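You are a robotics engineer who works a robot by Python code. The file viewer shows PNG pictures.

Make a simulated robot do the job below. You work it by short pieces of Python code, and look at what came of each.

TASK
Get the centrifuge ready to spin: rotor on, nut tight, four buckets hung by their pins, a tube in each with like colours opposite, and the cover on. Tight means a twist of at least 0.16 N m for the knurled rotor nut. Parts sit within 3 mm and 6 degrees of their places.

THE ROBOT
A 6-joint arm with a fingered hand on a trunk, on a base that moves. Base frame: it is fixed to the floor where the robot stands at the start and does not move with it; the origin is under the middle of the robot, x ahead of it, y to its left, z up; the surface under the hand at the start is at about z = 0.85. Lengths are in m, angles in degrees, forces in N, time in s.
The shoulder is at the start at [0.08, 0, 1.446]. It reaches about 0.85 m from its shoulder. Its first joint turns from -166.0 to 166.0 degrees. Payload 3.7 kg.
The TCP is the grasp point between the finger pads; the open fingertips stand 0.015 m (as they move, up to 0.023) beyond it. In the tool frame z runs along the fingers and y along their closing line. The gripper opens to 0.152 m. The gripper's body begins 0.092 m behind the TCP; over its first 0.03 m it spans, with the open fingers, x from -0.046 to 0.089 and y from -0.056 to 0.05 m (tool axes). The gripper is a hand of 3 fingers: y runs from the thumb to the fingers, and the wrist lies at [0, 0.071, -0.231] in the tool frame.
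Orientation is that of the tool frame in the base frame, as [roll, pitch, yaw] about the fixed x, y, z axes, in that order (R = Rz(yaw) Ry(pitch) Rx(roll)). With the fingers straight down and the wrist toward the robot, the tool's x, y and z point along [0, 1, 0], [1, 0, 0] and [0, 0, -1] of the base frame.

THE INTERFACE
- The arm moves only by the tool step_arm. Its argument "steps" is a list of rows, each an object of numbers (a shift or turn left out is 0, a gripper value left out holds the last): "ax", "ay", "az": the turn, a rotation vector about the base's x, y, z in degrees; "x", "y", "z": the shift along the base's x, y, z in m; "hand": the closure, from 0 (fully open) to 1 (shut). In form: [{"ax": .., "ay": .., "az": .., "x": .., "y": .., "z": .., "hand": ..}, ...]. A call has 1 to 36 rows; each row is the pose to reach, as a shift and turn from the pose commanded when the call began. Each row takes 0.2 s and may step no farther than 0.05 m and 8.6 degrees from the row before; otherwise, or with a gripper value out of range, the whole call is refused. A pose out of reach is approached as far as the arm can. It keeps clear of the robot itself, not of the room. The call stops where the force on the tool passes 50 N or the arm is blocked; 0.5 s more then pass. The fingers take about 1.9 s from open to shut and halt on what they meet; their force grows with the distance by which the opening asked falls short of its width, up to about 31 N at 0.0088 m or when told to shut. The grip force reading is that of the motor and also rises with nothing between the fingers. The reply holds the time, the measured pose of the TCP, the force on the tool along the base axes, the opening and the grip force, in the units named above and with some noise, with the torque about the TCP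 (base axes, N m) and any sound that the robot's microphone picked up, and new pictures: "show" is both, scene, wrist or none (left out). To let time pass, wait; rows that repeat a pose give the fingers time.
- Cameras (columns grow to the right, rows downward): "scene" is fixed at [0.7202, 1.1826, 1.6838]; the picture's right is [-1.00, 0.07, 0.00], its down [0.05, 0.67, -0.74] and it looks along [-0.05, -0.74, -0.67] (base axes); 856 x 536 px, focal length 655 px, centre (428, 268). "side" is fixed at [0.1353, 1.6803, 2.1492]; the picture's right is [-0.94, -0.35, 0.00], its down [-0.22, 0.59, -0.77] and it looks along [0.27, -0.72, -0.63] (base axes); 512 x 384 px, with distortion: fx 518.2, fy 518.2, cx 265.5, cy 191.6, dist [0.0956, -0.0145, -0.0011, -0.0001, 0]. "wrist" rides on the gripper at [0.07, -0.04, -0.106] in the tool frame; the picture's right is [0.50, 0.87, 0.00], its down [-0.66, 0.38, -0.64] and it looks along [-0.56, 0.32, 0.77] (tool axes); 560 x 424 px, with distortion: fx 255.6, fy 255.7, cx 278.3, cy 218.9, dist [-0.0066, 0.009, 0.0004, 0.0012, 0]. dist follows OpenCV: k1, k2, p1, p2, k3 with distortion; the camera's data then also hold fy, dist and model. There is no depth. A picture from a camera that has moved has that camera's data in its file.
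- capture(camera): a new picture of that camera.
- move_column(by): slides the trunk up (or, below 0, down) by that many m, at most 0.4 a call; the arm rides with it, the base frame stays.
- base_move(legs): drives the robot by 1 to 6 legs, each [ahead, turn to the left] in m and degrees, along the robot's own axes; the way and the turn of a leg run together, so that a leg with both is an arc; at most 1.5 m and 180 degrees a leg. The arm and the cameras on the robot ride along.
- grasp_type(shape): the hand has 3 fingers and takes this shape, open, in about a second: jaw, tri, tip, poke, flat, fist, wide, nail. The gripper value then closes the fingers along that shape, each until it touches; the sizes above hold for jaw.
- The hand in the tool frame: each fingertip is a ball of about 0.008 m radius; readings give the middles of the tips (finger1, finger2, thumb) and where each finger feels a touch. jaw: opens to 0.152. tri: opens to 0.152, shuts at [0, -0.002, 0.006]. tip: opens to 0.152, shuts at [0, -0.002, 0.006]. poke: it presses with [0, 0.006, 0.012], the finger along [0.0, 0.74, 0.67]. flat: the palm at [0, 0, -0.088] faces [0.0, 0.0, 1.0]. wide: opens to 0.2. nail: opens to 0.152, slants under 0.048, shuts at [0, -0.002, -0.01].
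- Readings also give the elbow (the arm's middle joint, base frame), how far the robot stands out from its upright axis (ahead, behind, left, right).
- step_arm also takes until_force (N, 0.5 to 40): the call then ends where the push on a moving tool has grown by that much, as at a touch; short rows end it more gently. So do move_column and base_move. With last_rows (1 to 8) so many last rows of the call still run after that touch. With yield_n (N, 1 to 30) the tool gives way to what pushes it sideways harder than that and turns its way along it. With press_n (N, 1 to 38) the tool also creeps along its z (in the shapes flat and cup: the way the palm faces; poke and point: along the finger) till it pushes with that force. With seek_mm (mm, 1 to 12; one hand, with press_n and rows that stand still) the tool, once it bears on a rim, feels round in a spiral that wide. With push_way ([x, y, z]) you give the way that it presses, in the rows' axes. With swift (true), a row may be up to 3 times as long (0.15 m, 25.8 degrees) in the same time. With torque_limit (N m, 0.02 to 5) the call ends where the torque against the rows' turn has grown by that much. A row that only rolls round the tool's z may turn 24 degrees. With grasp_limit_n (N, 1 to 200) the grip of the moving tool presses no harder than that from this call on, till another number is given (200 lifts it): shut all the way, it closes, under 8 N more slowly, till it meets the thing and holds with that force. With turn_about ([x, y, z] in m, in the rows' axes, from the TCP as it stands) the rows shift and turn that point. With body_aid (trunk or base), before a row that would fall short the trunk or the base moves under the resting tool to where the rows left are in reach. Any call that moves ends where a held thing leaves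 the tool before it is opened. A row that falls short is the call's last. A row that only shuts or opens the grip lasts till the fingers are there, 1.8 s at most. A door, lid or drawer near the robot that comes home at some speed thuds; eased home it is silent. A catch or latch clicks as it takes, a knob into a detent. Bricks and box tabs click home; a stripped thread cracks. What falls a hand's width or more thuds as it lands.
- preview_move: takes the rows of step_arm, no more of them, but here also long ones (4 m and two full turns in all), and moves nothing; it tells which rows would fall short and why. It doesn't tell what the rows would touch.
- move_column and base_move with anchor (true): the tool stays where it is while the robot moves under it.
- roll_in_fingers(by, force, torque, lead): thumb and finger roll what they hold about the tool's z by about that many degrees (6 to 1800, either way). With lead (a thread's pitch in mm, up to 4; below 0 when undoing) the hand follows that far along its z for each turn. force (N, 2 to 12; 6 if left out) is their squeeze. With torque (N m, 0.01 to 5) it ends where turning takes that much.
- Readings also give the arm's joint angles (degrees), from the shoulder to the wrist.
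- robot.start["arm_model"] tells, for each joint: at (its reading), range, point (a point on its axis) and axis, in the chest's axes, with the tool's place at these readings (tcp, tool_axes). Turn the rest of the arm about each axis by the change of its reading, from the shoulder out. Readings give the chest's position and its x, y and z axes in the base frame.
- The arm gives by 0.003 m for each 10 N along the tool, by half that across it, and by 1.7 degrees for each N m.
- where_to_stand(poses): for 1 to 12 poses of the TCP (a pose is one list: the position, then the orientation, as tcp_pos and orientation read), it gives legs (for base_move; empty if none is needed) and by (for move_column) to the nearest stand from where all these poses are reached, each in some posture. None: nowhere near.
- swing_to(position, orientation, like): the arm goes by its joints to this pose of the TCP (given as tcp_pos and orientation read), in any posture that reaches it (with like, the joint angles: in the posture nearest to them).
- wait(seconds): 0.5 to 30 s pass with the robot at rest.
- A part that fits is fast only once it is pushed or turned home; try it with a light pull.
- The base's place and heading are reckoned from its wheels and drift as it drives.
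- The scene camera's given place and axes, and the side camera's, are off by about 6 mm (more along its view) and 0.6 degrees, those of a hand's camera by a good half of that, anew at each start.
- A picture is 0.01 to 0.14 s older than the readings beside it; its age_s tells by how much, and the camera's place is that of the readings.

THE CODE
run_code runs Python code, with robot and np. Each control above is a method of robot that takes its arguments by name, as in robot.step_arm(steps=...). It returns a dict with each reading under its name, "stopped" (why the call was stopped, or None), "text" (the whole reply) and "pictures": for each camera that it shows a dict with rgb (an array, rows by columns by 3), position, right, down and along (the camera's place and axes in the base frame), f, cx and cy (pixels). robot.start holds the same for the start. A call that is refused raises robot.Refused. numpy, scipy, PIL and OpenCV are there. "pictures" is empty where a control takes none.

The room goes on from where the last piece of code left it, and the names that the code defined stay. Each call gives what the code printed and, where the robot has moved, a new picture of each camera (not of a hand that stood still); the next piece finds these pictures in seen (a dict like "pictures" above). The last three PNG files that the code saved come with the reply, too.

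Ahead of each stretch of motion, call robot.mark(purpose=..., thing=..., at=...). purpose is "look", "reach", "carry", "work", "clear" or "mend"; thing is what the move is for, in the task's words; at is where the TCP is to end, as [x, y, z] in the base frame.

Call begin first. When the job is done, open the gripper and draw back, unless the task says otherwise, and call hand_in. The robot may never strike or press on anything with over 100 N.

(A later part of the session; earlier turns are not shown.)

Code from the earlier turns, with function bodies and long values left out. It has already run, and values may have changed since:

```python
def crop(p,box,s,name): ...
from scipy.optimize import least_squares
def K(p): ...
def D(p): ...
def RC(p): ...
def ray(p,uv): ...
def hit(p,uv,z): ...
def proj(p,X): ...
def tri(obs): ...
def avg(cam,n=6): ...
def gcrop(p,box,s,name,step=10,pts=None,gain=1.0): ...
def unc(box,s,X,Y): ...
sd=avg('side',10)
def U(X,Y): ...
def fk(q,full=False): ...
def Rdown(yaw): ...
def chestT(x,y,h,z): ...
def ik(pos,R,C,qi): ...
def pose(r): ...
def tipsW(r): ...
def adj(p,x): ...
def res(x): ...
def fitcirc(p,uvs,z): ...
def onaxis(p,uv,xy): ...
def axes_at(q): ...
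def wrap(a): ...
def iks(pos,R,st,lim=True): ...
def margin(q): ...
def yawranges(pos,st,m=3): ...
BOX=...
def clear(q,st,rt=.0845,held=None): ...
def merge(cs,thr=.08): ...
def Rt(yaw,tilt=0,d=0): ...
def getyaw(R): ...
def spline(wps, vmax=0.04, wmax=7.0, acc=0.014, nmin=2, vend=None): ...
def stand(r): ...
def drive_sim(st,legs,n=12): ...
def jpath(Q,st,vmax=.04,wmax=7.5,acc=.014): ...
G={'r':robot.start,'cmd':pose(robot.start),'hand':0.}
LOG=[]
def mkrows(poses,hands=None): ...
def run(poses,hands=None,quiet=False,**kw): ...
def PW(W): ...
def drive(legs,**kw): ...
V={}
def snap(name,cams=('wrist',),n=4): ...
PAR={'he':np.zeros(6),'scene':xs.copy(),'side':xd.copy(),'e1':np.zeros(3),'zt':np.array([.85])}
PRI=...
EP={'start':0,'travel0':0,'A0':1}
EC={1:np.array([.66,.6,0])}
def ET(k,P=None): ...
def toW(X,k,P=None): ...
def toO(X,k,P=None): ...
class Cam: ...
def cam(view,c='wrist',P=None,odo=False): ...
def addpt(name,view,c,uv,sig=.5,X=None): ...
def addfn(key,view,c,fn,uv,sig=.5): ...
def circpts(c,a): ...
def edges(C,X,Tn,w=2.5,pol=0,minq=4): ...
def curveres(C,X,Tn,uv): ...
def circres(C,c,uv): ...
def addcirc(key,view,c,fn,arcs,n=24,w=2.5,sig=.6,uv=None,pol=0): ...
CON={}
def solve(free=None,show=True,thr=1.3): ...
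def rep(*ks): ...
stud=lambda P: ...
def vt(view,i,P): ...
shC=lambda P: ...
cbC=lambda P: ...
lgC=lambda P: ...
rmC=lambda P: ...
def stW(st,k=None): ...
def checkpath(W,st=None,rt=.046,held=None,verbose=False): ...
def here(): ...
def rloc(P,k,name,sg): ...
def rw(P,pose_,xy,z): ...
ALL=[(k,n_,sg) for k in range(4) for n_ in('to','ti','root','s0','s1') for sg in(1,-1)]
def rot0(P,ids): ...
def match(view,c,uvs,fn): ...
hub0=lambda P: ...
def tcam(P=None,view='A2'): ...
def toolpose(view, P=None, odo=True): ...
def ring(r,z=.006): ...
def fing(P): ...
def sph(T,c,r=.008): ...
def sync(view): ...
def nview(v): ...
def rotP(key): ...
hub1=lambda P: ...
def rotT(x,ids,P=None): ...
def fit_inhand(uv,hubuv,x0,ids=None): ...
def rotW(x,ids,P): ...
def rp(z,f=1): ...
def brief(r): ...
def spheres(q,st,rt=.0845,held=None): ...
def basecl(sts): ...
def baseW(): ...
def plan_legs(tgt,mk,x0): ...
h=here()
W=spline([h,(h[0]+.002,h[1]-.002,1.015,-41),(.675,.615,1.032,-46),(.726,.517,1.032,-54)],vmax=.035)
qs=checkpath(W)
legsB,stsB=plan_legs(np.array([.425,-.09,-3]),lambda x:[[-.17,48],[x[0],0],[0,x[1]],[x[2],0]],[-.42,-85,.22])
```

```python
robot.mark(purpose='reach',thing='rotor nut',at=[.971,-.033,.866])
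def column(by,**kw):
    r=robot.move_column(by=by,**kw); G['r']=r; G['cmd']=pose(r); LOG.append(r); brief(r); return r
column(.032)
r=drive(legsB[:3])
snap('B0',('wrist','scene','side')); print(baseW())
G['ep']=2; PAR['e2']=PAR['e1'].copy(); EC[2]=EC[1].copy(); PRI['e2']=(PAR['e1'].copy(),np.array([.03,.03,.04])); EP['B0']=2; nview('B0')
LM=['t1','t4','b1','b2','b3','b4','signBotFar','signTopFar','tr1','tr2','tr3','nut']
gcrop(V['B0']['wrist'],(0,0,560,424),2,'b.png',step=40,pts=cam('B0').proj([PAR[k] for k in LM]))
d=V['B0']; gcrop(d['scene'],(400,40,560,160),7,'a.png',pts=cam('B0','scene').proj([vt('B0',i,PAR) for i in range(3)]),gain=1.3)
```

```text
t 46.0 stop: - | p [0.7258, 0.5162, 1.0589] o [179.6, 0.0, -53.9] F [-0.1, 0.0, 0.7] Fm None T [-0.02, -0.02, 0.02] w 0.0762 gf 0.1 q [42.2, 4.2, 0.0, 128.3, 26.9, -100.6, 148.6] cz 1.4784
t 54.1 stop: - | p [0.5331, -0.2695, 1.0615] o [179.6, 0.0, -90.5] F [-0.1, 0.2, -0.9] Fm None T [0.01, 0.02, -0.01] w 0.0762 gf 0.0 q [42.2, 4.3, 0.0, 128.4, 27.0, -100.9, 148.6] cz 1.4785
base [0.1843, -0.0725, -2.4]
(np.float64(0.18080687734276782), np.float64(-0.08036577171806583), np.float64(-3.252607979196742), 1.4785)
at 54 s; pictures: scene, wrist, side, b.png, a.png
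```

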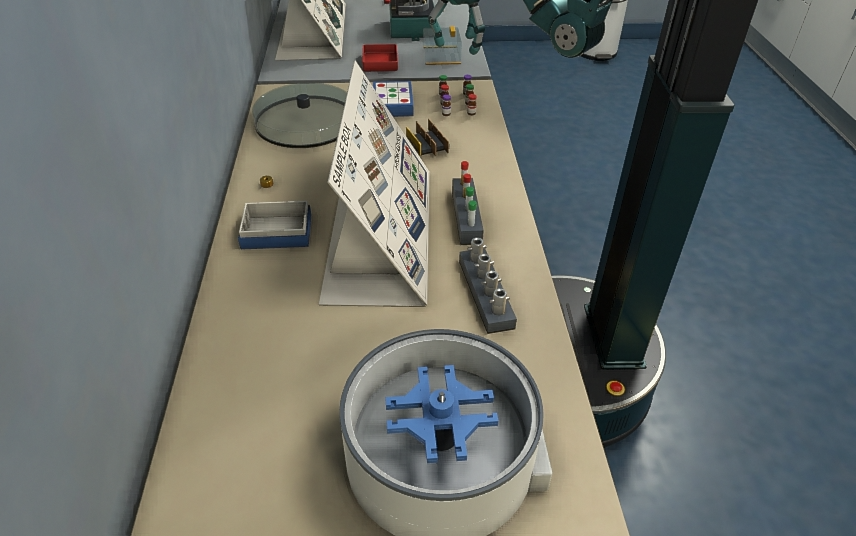

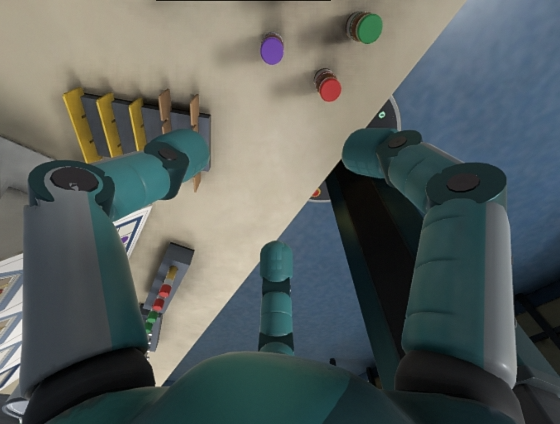

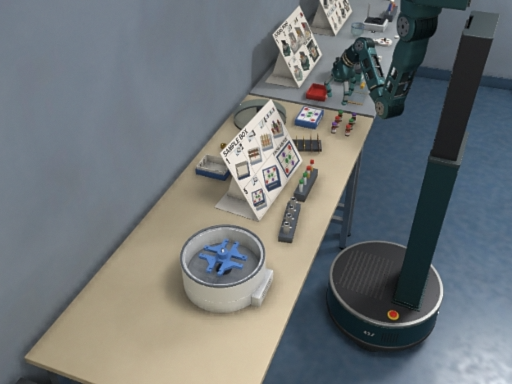

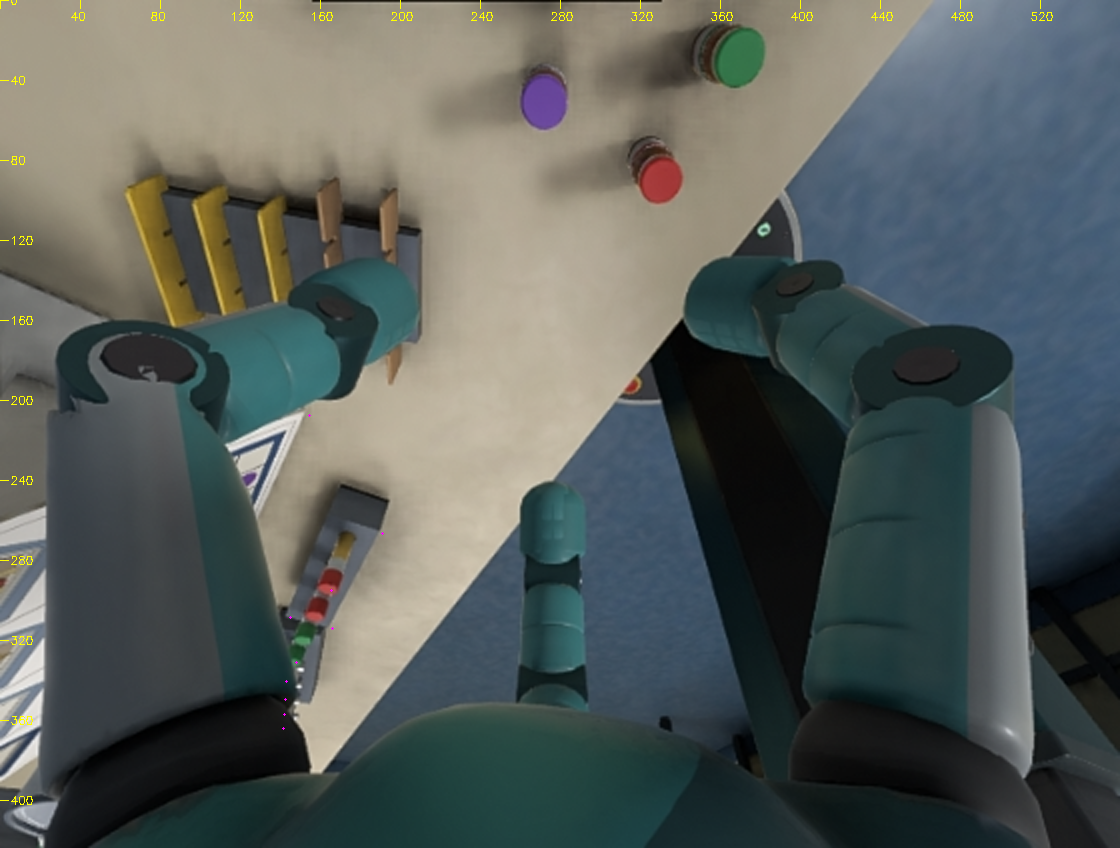

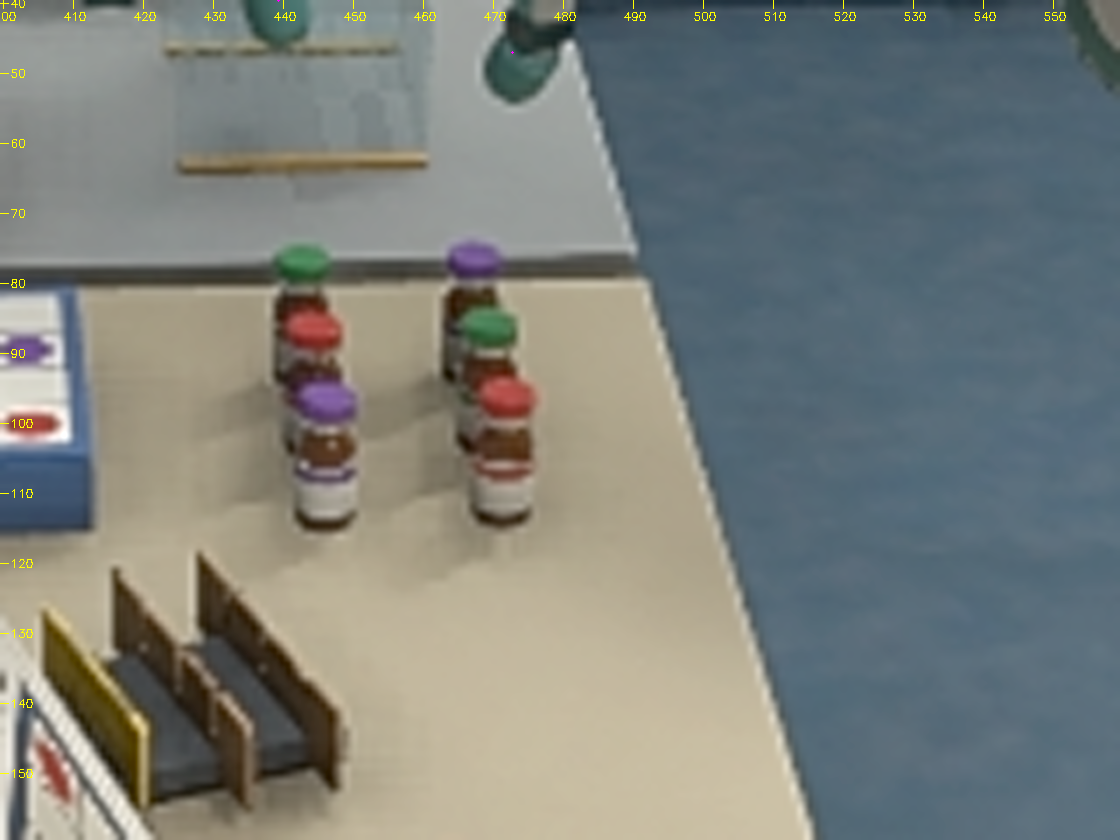

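```python
addpt('pu','B0','scene',(446.3,96),.5,(.55,-.30,.90)); addpt('pu','B0','wrist',(271.8,50.8),.5); addpt('pu','start','wrist',(196,334.5),1)
addpt('re','B0','scene',(472,95.7),.5,(.49,-.30,.90)); addpt('re','B0','wrist',(330,90),.5)
addpt('gr','B0','scene',(469.3,85.7),.5,(.49,-.35,.90)); addpt('gr','B0','wrist',(369.8,28.5),.5)
CON['bot']=lambda P:np.array([P['pu'][2]-P['re'][2],P['pu'][2]-P['gr'][2]])/.0003
addpt('t1','B0','wrist',(163.7,293),1); addpt('signBotFar','B0','wrist',(152,207),1.5)
solve(['pu','re','gr','e2','n_B0']); rep('pu','re','gr','e2'); print(baseW())
legs,sts=plan_legs(np.array([.425,-.092,-3]),lambda x:[[x[0],x[1]]],[.24,0])
print(merge([clear(np.array(G['r']['joint angles']),s_,.046) for s_ in sts],.1))
```

```text
cost 131.1 n 866
  high ('stud', 'A1', 'wrist') 1.56 [-0.2 -2.2]
  high ('hub', 'A3', 'wrist') 2.41 [3.4 0.4]
  high ('rim', 'A1', 'wrist') 1.31 
pu [ 0.5508 -0.321   0.8959] +- [0.0007 0.0023 0.0013]
re [ 0.4857 -0.3201  0.8959] +- [0.0008 0.0023 0.0013]
gr [ 0.4852 -0.3758  0.8959] +- [0.0009 0.0025 0.0013]
e2 [-0.0021 -0.0135 -0.0047] +- [0.0039 0.0027 0.0044]
(np.float64(0.1790306309540847), np.float64(-0.08372596402084652), np.float64(-2.6671235991022497), 1.4785)
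[[0.246, -0.3]] [ 0.425 -0.096 -2.967  1.478] (0.041, 0.038)
{'column': (0.088, 'upper')}
at 54 s; pictures: none, as the robot has not moved
```

```python
r=drive([[.246,0]])
r=robot.grasp_type(shape='tip'); G['r']=r; G['cmd']=pose(r); brief(r); print(r['fingertips'])
snap('B1',('wrist','scene')); EP['B1']=3; G['ep']=3; PAR['e3']=PAR['e2'].copy(); EC[3]=EC[1].copy(); CON['e3']=lambda P:(P['e3']-P['e2'])/[.006,.006,.006]; nview('B1')
gcrop(V['B1']['wrist'],(0,0,560,424),2,'b.png',step=40,pts=cam('B1').proj([PAR[k] for k in LM+['pu','re','gr']]))
nutO=toO([.971,-.033,.866],3); print(nutO,here())
h=here()
W=spline([h,(.87,-.265,1.01,-55),(.93,-.175,.955,-8),(nutO[0]-.015,nutO[1]-.012,.915,24)],vmax=.04,vend=.008)
qs=checkpath(W,rt=.05,verbose=True)
```

```text
t 56.4 stop: - | p [0.7821, -0.2805, 1.0606] o [179.4, 0.0, -90.4] F [0.9, -0.1, 0.0] Fm None T [0.0, 0.0, 0.02] w 0.0762 gf 0.2 q [42.2, 4.3, 0.0, 128.5, 26.9, -100.9, 148.6] cz 1.4779
base [0.4355, -0.0849, -2.4]
t 57.3 stop: - | p [0.7792, -0.2819, 1.0624] o [179.5, 0.0, -90.4] F [-0.3, -1.0, 0.9] Fm None T [0.01, 0.03, -0.01] w 0.1447 gf 0.2 q [42.2, 4.3, 0.0, 128.5, 26.9, -100.9, 148.6] cz 1.4773
[[0.072, 0.0412, 0.0074], [-0.0721, 0.0423, 0.0065], [-0.0002, -0.0834, 0.0056]]
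[ 0.976  -0.0181  0.866 ] [np.float64(0.7792), np.float64(-0.2819), np.float64(1.0624), np.float64(-90.40000000000002)]
[  0.784  -0.282   1.06  -88.866   0.      0.   ] [  42.    5.    0.  128.   28. -101.  148.]
[  0.796  -0.281   1.054 -84.899   0.      0.   ] [  41.    6.    0.  124.   29. -100.  145.]
[  0.815  -0.279   1.044 -78.568   0.      0.   ] [ 39.   8.   0. 119.  31. -99. 140.]
[  0.834  -0.276   1.033 -71.569   0.      0.   ] [ 37.  10.   0. 114.  34. -98. 134.]
[  0.851  -0.272   1.023 -64.571   0.      0.   ] [ 36.  12.   0. 109.  36. -98. 129.]
[  0.865  -0.267   1.013 -57.572   0.      0.   ] [ 34.  14.   0. 103.  37. -99. 123.]
[  0.877  -0.261   1.004 -50.573   0.      0.   ] [ 33.  16.   0.  99.  39. -99. 117.]
[  0.888  -0.253   0.996 -43.575   0.      0.   ] [  31.   17.    0.   94.   40. -100.  112.]
[  0.897  -0.241   0.988 -36.576   0.      0.   ] [  29.   19.    0.   90.   41. -102.  106.]
[  0.906  -0.228   0.98  -29.577   0.      0.   ] [  27.   20.    0.   86.   41. -103.  101.]
[  0.914  -0.212   0.972 -22.579   0.      0.   ] [  25.   21.    0.   83.   41. -104.   96.]
[  0.922  -0.195   0.964 -15.58    0.      0.   ] [  22.   23.    0.   79.   41. -105.   91.]
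[ 0.929 -0.177  0.956 -8.581  0.     0.   ] [  19.   24.    0.   75.   40. -105.   86.]
[ 0.937 -0.154  0.947 -1.582  0.     0.   ] [  16.   26.    0.   70.   40. -105.   81.]
[ 0.944 -0.126  0.939  5.416  0.     0.   ] [  12.   27.    0.   66.   39. -105.   77.]
[ 0.95  -0.095  0.93  11.919  0.     0.   ] [   7.   29.    0.   61.   38. -104.   73.]
[ 0.955 -0.068  0.924 17.04   0.     0.   ] [   4.   31.    0.   56.   37. -102.   70.]
[ 0.958 -0.048  0.919 20.761  0.     0.   ] [   1.   33.    0.   52.   37. -101.   68.]
[ 0.96  -0.035  0.916 23.071  0.     0.   ] [  -1.   34.    0.   49.   36. -100.   66.]
[ 0.961 -0.03   0.915 24.     0.     0.   ] [ -1.  34.   0.  48.  36. -99.  66.]
20 rows; qmin [  -1.    5.    0.   48.   28. -105.   66.] qmax [ 42.  34.   0. 128.  41. -98. 148.] maxstep 6.0
{'sign': (0.038, 'elbow'), 'wall': (0.029, 'cam'), 'table': (0.051, 'tip'), 'box': (0.038, 'tip'), 'cover': (0.033, 'tip'), 'knob': (0.049, 'tip')}
at 57 s; pictures: scene, wrist, side, b.png
```

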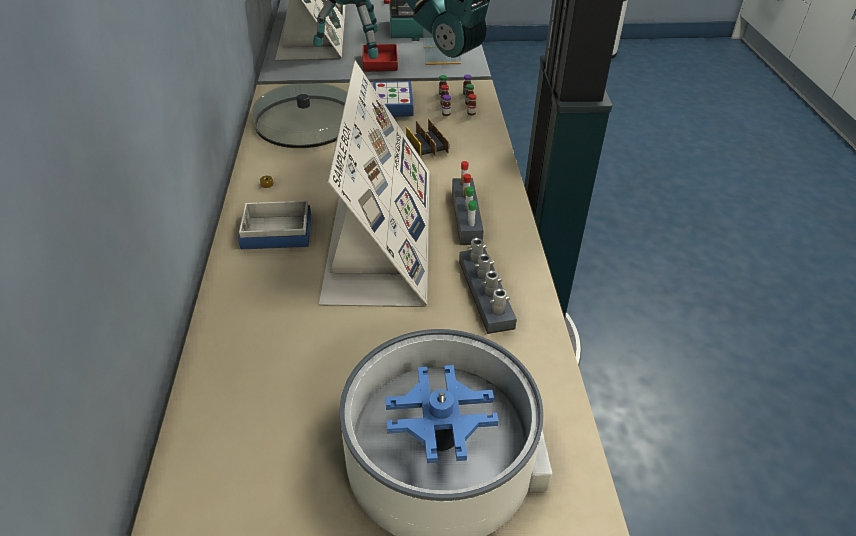

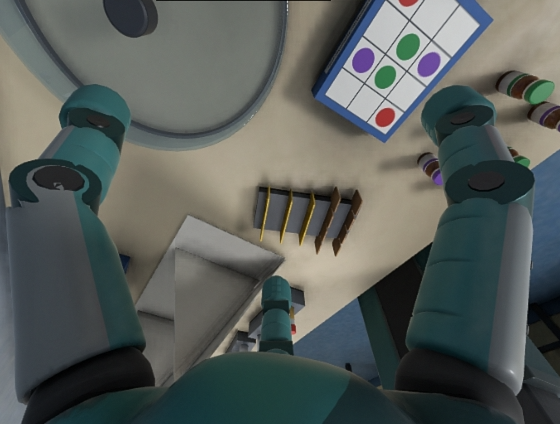

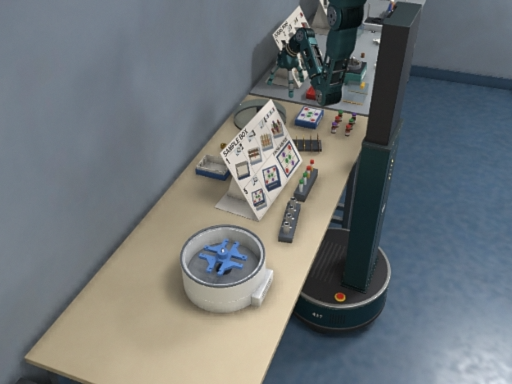

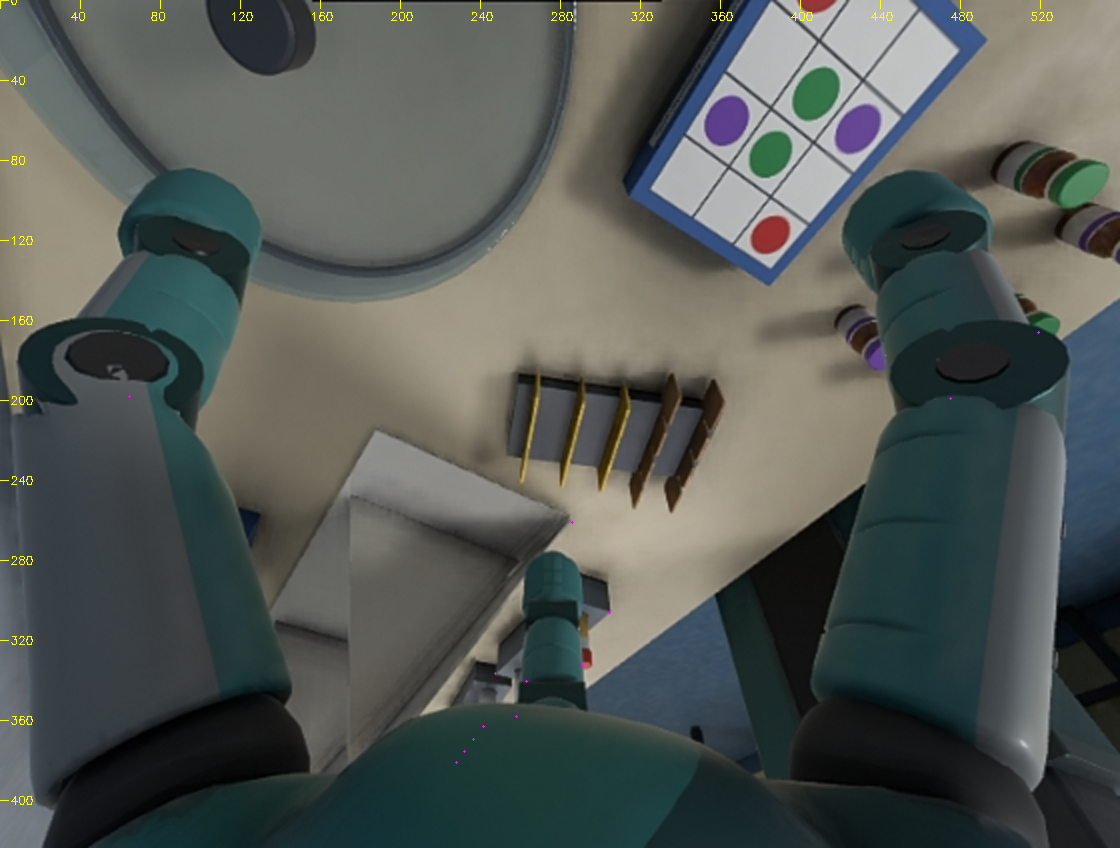

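```python
hands=list(np.minimum(.6,np.arange(1,len(W)+1)*.06))
r=run(PW(W),hands); print(r['fingertips'])
snap('B2',('wrist','scene')); EP['B2']=3; nview('B2')
gcrop(V['B2']['wrist'],(170,60,390,290),5,'b.png',step=10,pts=cam('B2').proj([[.971,-.033,.866]]),gain=1.3)
gcrop(V['B2']['scene'],(200,50,420,220),5,'a.png',step=20,gain=1.2)
```

```text
t 61.8 stop: - | p [0.9613, -0.0308, 0.9143] o [-179.9, 0.3, 24.0] F [-1.1, -0.4, -0.3] Fm None T [0.01, -0.03, 0.02] w 0.0587 gf 0.1 q [-1.5, 34.9, 0.0, 46.6, 36.1, -99.1, 65.4] cz 1.4783
[[0.0333, 0.0187, 0.0062], [-0.0323, 0.019, 0.0054], [0.0005, -0.0385, 0.0073]]
at 62 s; pictures: scene, wrist, side, b.png, a.png
```

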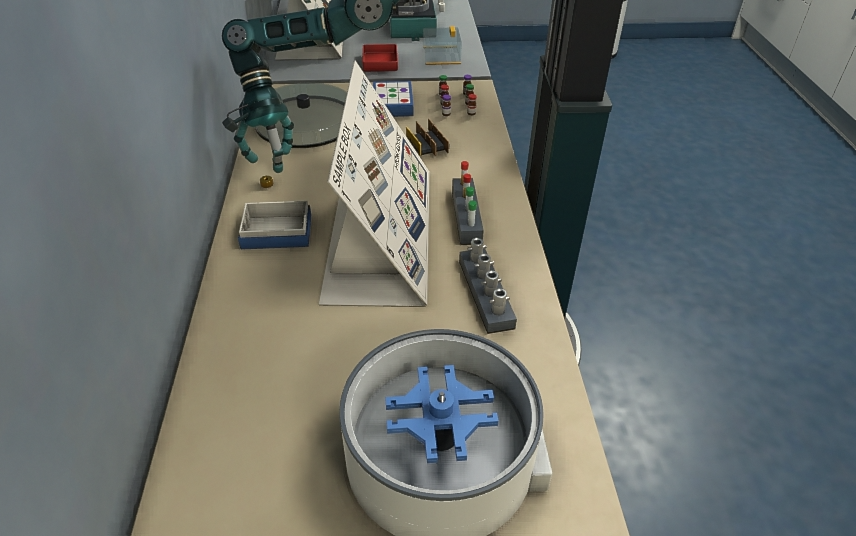

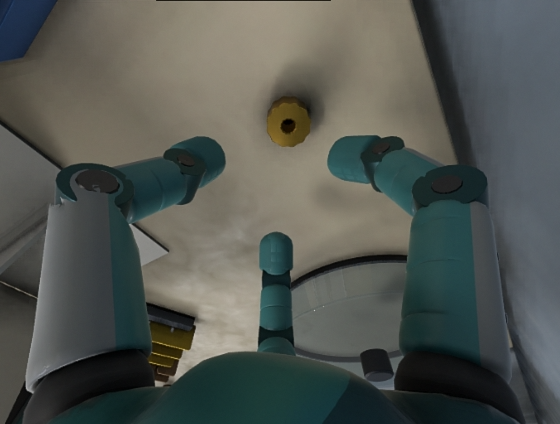

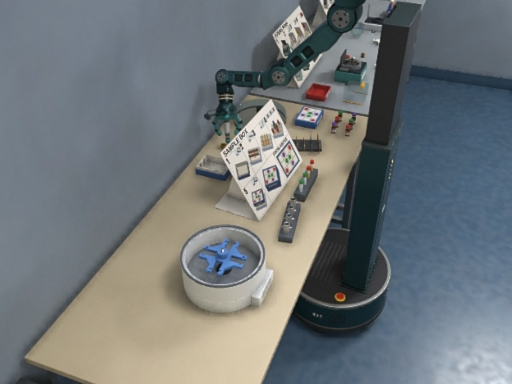

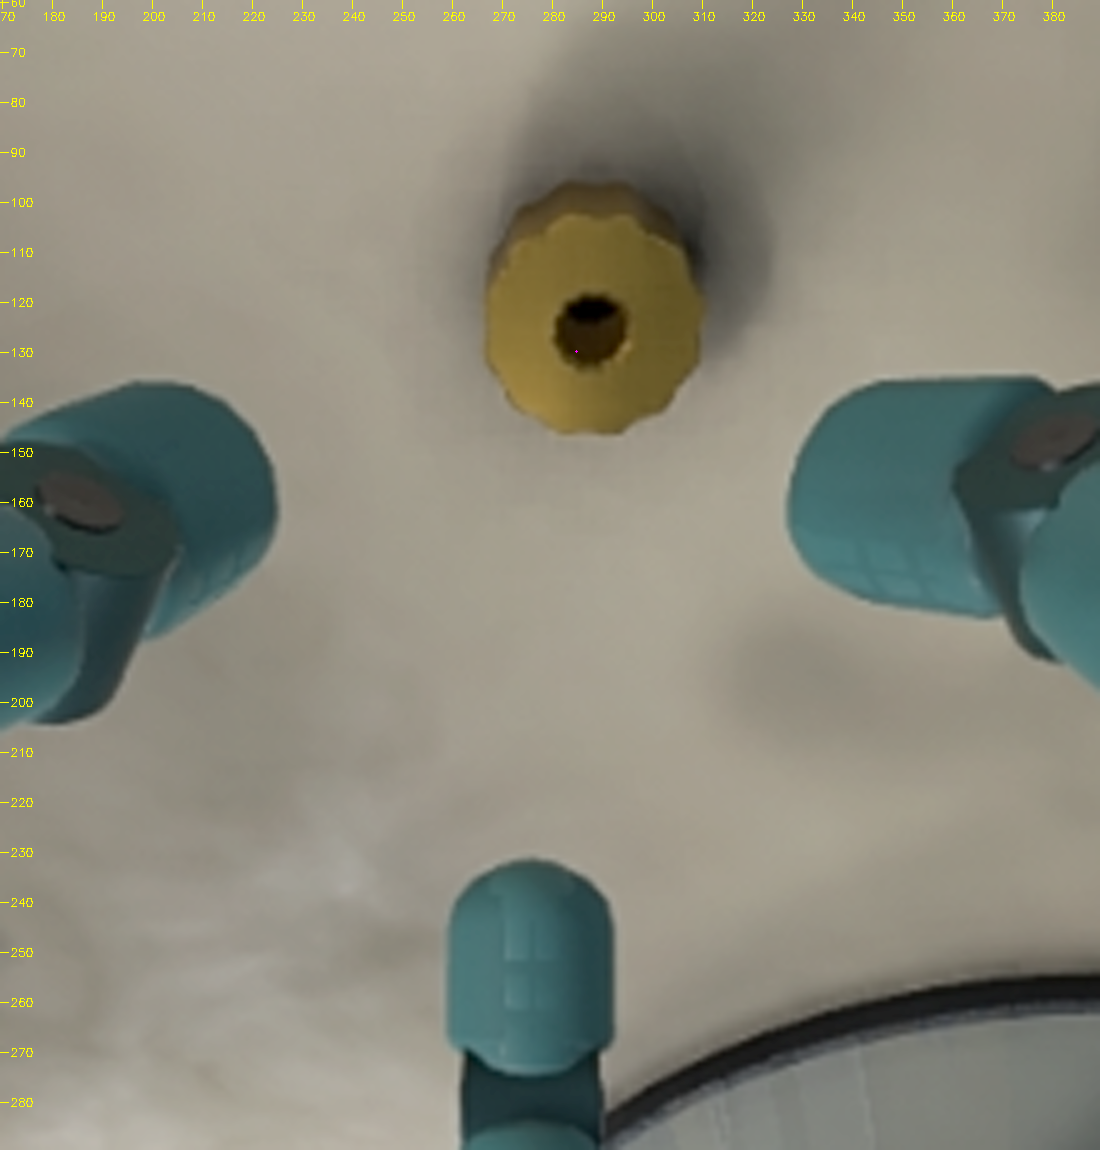

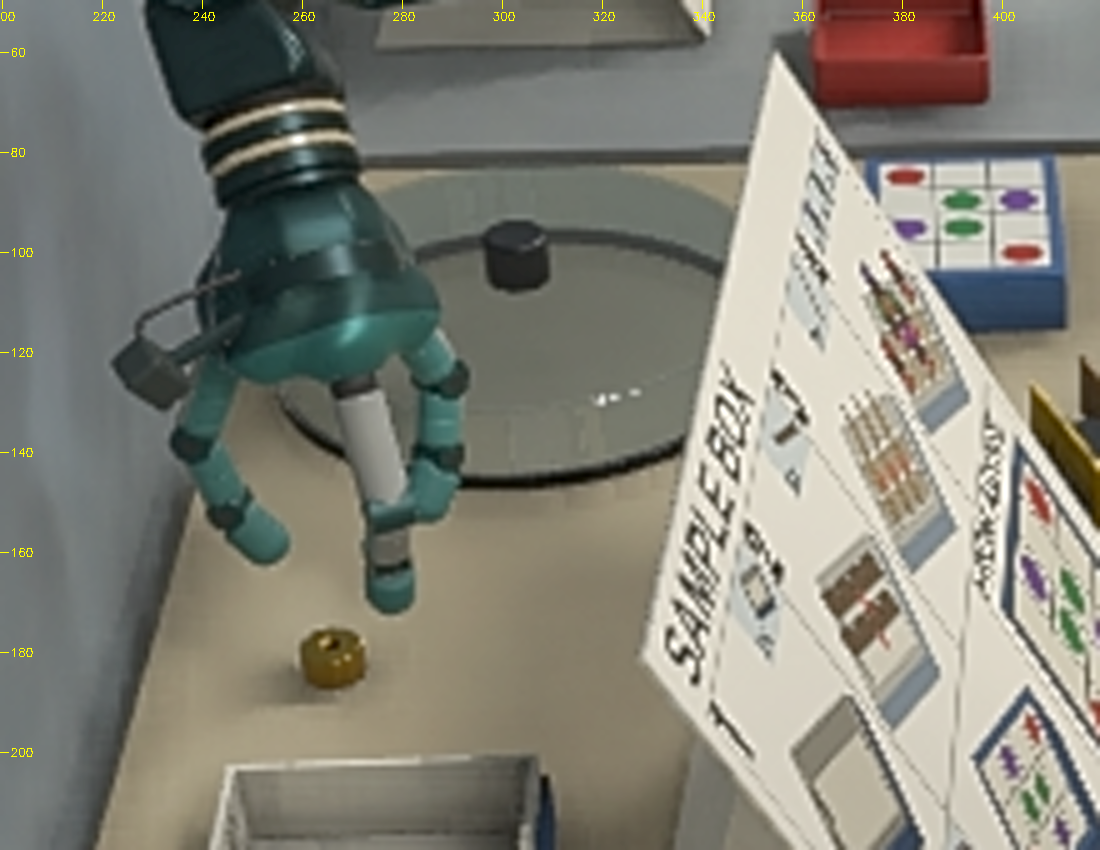

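```python
PAR['nh']=np.array([.015,.0138])
addpt('nut','B2','wrist',unc((170,60),5,591,330),.3)
CON['nut']=lambda P:(P['nut'][2]-P['zt'][0]-P['nh'][0])/.0001
addcirc('nutT','B2','wrist',lambda P:np.r_[P['nut'],P['nh'][1]],None,uv=[unc((170,60),5,*t) for t in[(575,214),(625,215),(672,238),(703,305),(700,350),(668,402),(620,434),(567,433),(520,408),(487,355),(487,305),(515,245)]],sig=.7)
addcirc('nutB','B2','wrist',lambda P:np.r_[P['nut'][:2],P['zt'][0],P['nh'][1]],None,uv=[unc((170,60),5,*t) for t in[(570,182),(625,182),(522,205),(670,210)]],sig=.7)
addpt('signBotFar','B1','wrist',(284,258),1.5); addpt('tr2','B1','wrist',(304.5,305),1); addpt('t1','B1','wrist',(292,331.5),1.5)
addpt('knob','start','scene',unc((235,70),8,545,214),.4,(.905,-.305,.916))
addpt('signbase2','B1','wrist',(188,215.3),.5,(.80,-.07,.852)); addpt('signbase2','B2','wrist',(168.5,252),.7)
addpt('knob','B2','wrist',(378,375),1.5)
solve(['nut','nh','e3','n_B1','n_B2','knob','signbase2']); rep('nut','nh','e3','knob','signbase2')
nutO=toO(PAR['nut'],3); print('nut odo',nutO,'tool',toolpose('B2')[0])
gcrop(V['B2']['wrist'],(380,0,560,260),4,'b.png',step=10,gain=1.5)
C=cam('B2',odo=True); print(C.hit([(411,1),(447,160),(511,347)],PAR['zt'][0]))
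```

```text
cost 135.8 n 914
  high ('stud', 'A1', 'wrist') 1.56 [-0.2 -2.2]
  high ('hub', 'A3', 'wrist') 2.41 [3.4 0.4]
  high ('rim', 'A1', 'wrist') 1.31 
nut [ 0.9712 -0.0286  0.8655] +- [0.0009 0.0018 0.001 ]
nh [0.0141 0.0137] +- [0.001  0.0002]
e3 [-0.0034 -0.0093 -0.0069] +- [0.0028 0.0017 0.0043]
knob [ 0.9038 -0.2965  0.919 ] +- [0.0009 0.0051 0.0025]
signbase2 [ 0.8037 -0.0652  0.8535] +- [0.0014 0.0016 0.0011]
nut odo [ 0.9788 -0.0171  0.8655] tool [ 0.9609 -0.0297  0.9149]
[[ 1.0619 -0.0059  0.8514]
 [ 1.056  -0.1105  0.8514]
 [ 1.0594 -0.4984  0.8514]]
at 62 s; pictures: b.png
```

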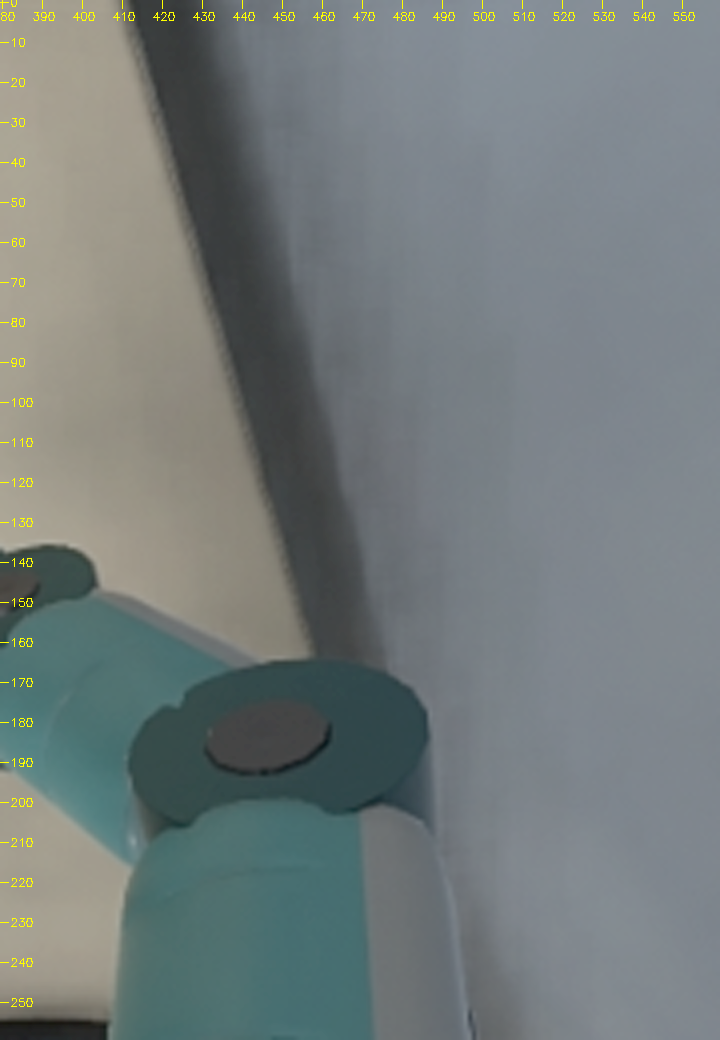

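```python
sync('B2'); h=here()
W=spline([h,(nutO[0],nutO[1],.908,26)],vmax=.012,acc=.006); checkpath(W,rt=.038)
r=run(PW(W),until_force=4)
if not r['stopped']:
    column(-.040,until_force=2.5)
snap('B3',('wrist','scene')); EP['B3']=3; nview('B3')
gcrop(V['B3']['wrist'],(170,100,390,290),5,'b.png',step=10,pts=np.vstack([cam('B3').proj(PAR['nut']),tcam().proj([[0,0,.0005]])]),gain=1.3)
gcrop(V['B3']['scene'],(200,50,420,220),5,'a.png',step=20,gain=1.2)
```

```text
4 rows; qmin [ -3.  35.   0.  30.  36. -99.  60.] qmax [ -2.  43.   0.  46.  36. -92.  65.] maxstep 7.0
{'sign': (0.036, 'elbow'), 'wall': (0.015, 'wrist'), 'table': (0.044, 'tip'), 'box': (0.031, 'tip')}
t 63.6 stop: - | p [0.9801, -0.0169, 0.9081] o [179.9, -0.1, 25.7] F [1.1, -0.5, 0.1] Fm None T [-0.03, 0.0, -0.01] w 0.0587 gf 0.1 q [-3.2, 42.6, 0.0, 29.8, 35.6, -91.4, 59.7] cz 1.4783
t 66.5 stop: - | p [0.979, -0.0173, 0.8667] o [179.9, -0.1, 25.7] F [-0.8, 0.8, -0.4] Fm None T [0.0, -0.03, -0.04] w 0.0587 gf 0.0 q [-3.2, 42.4, 0.0, 30.1, 35.6, -91.6, 59.9] cz 1.4377
at 67 s; pictures: scene, wrist, side, b.png, a.png
```

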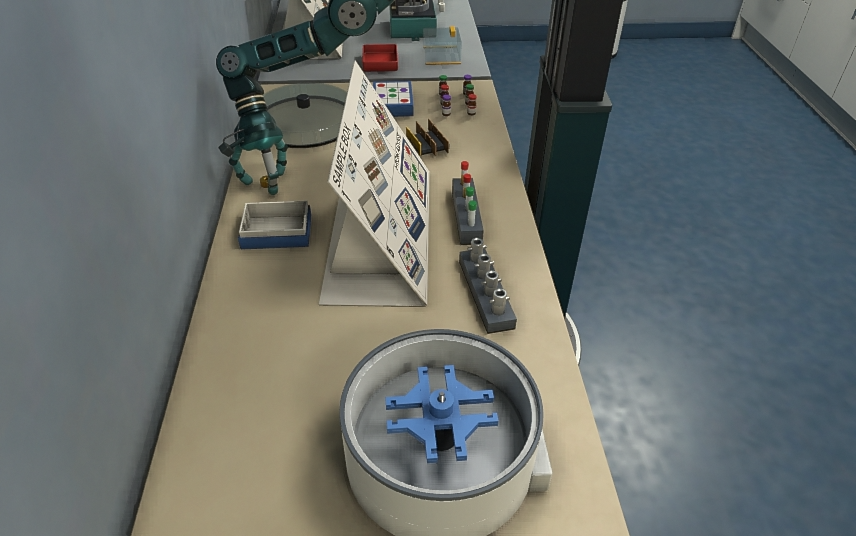

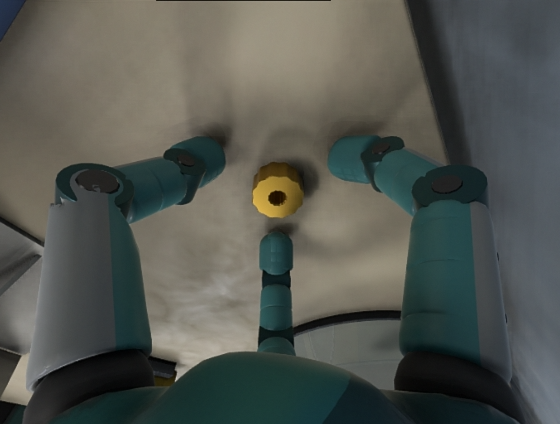

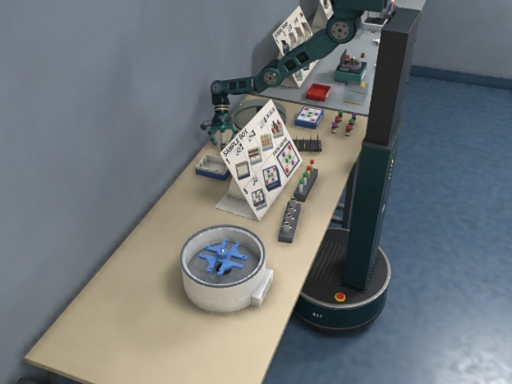

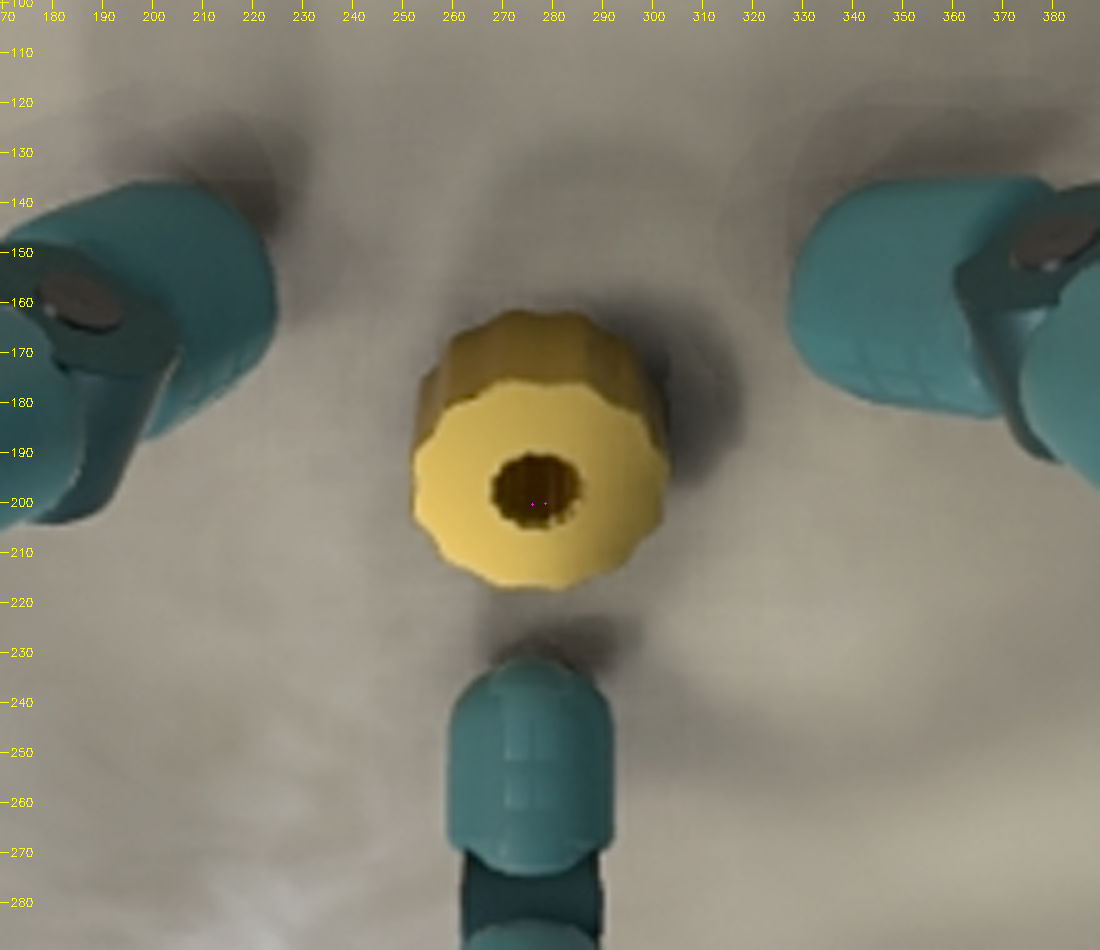

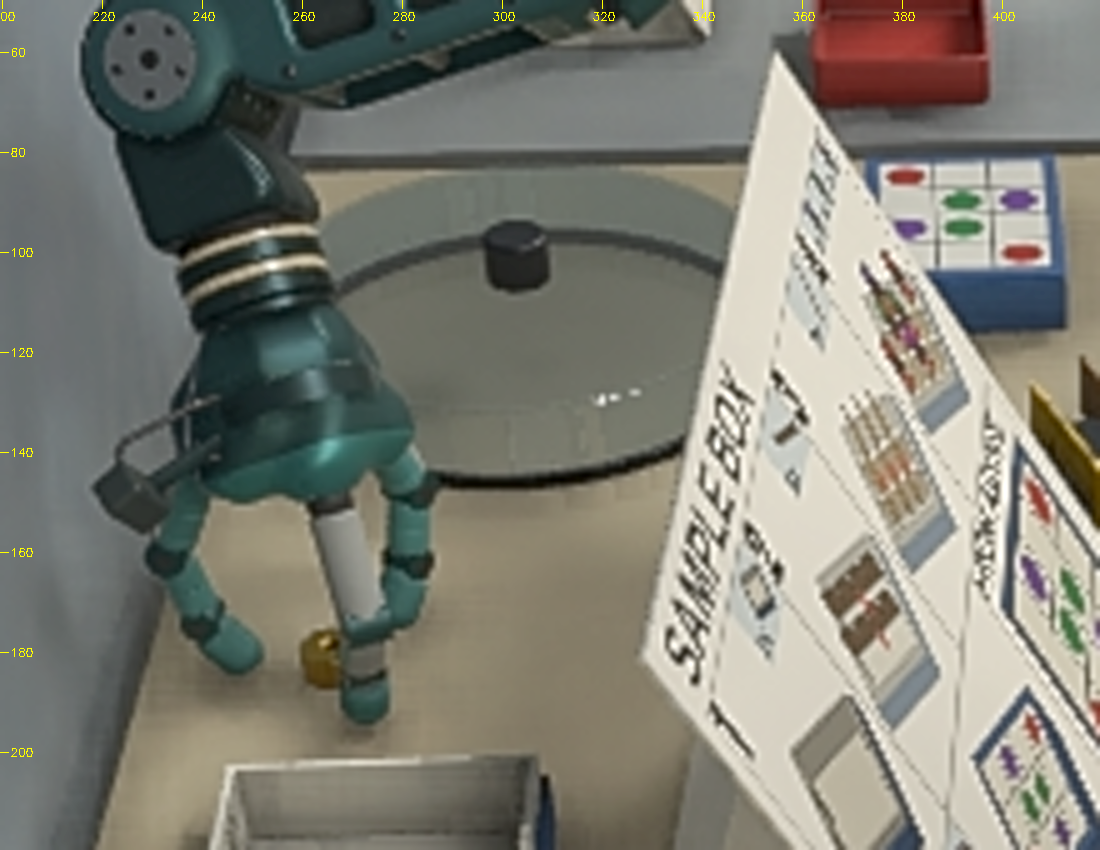

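```python
b_=(170,100)
addpt('nut','B3','wrist',unc(b_,5,537,491),.3)
addcirc('nutT','B3','wrist',lambda P:np.r_[P['nut'],P['nh'][1]],None,uv=[unc(b_,5,*t) for t in[(505,381),(577,382),(637,413),(668,465),(664,518),(623,562),(560,590),(497,587),(444,560),(413,510),(414,452),(447,404)]],sig=.7)
addcirc('nutB','B3','wrist',lambda P:np.r_[P['nut'][:2],P['zt'][0],P['nh'][1]],None,uv=[unc(b_,5,*t) for t in[(510,310),(575,313),(453,333),(630,340)]],sig=.7)
solve(['nut','nh','e3','n_B1','n_B2','n_B3','zt'],thr=2); rep('nut','nh','zt')
p,R=toolpose('B3'); nT=R.T@(toO(PAR['nut'],3)-p); print('nut top in tool',nT,'tool above table',p[2]-PAR['zt'][0])
sync('B3'); pg=toO(PAR['nut'],3); pg[2]=PAR['zt'][0]+.0152
if np.linalg.norm(pg-p)<.003:
    r=run([(pg,R),(pg,R)],[.66,1.0],grasp_limit_n=12); print(r['fingertips'])
    snap('B4'); EP['B4']=3
    gcrop(V['B4']['wrist'],(200,130,350,270),7,'b.png',step=10,gain=1.3)
```

```text
cost 138.6 n 938
  high ('hub', 'A3', 'wrist') 2.4 [3.4 0.3]
nut [ 0.9712 -0.0284  0.8657] +- [0.0006 0.0009 0.0005]
nh [0.0143 0.0136] +- [0.0005 0.0001]
zt [0.8514] +- [0.0001]
nut top in tool [0.001  0.0001 0.0017] tool above table 0.016011467180503614
t 68.5 stop: - | p [0.9802, -0.0174, 0.8669] o [179.9, -0.1, 25.7] F [-0.1, -0.1, -1.1] Fm None T [0.0, 0.0, 0.0] w 0.0239 gf 12.2 q [-3.2, 43.3, 0.0, 27.9, 35.6, -90.5, 59.1] cz 1.4379
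     touch: [[0.0119, 0.0077, 0.0054], [-0.0133, 0.0072, 0.0061], [0.0008, -0.0116, 0.0058]]
[[0.0162, 0.0098, 0.0054], [-0.0182, 0.01, 0.0065], [-0.0002, -0.0178, 0.0062]]
at 69 s; pictures: scene, wrist, side, b.png
```

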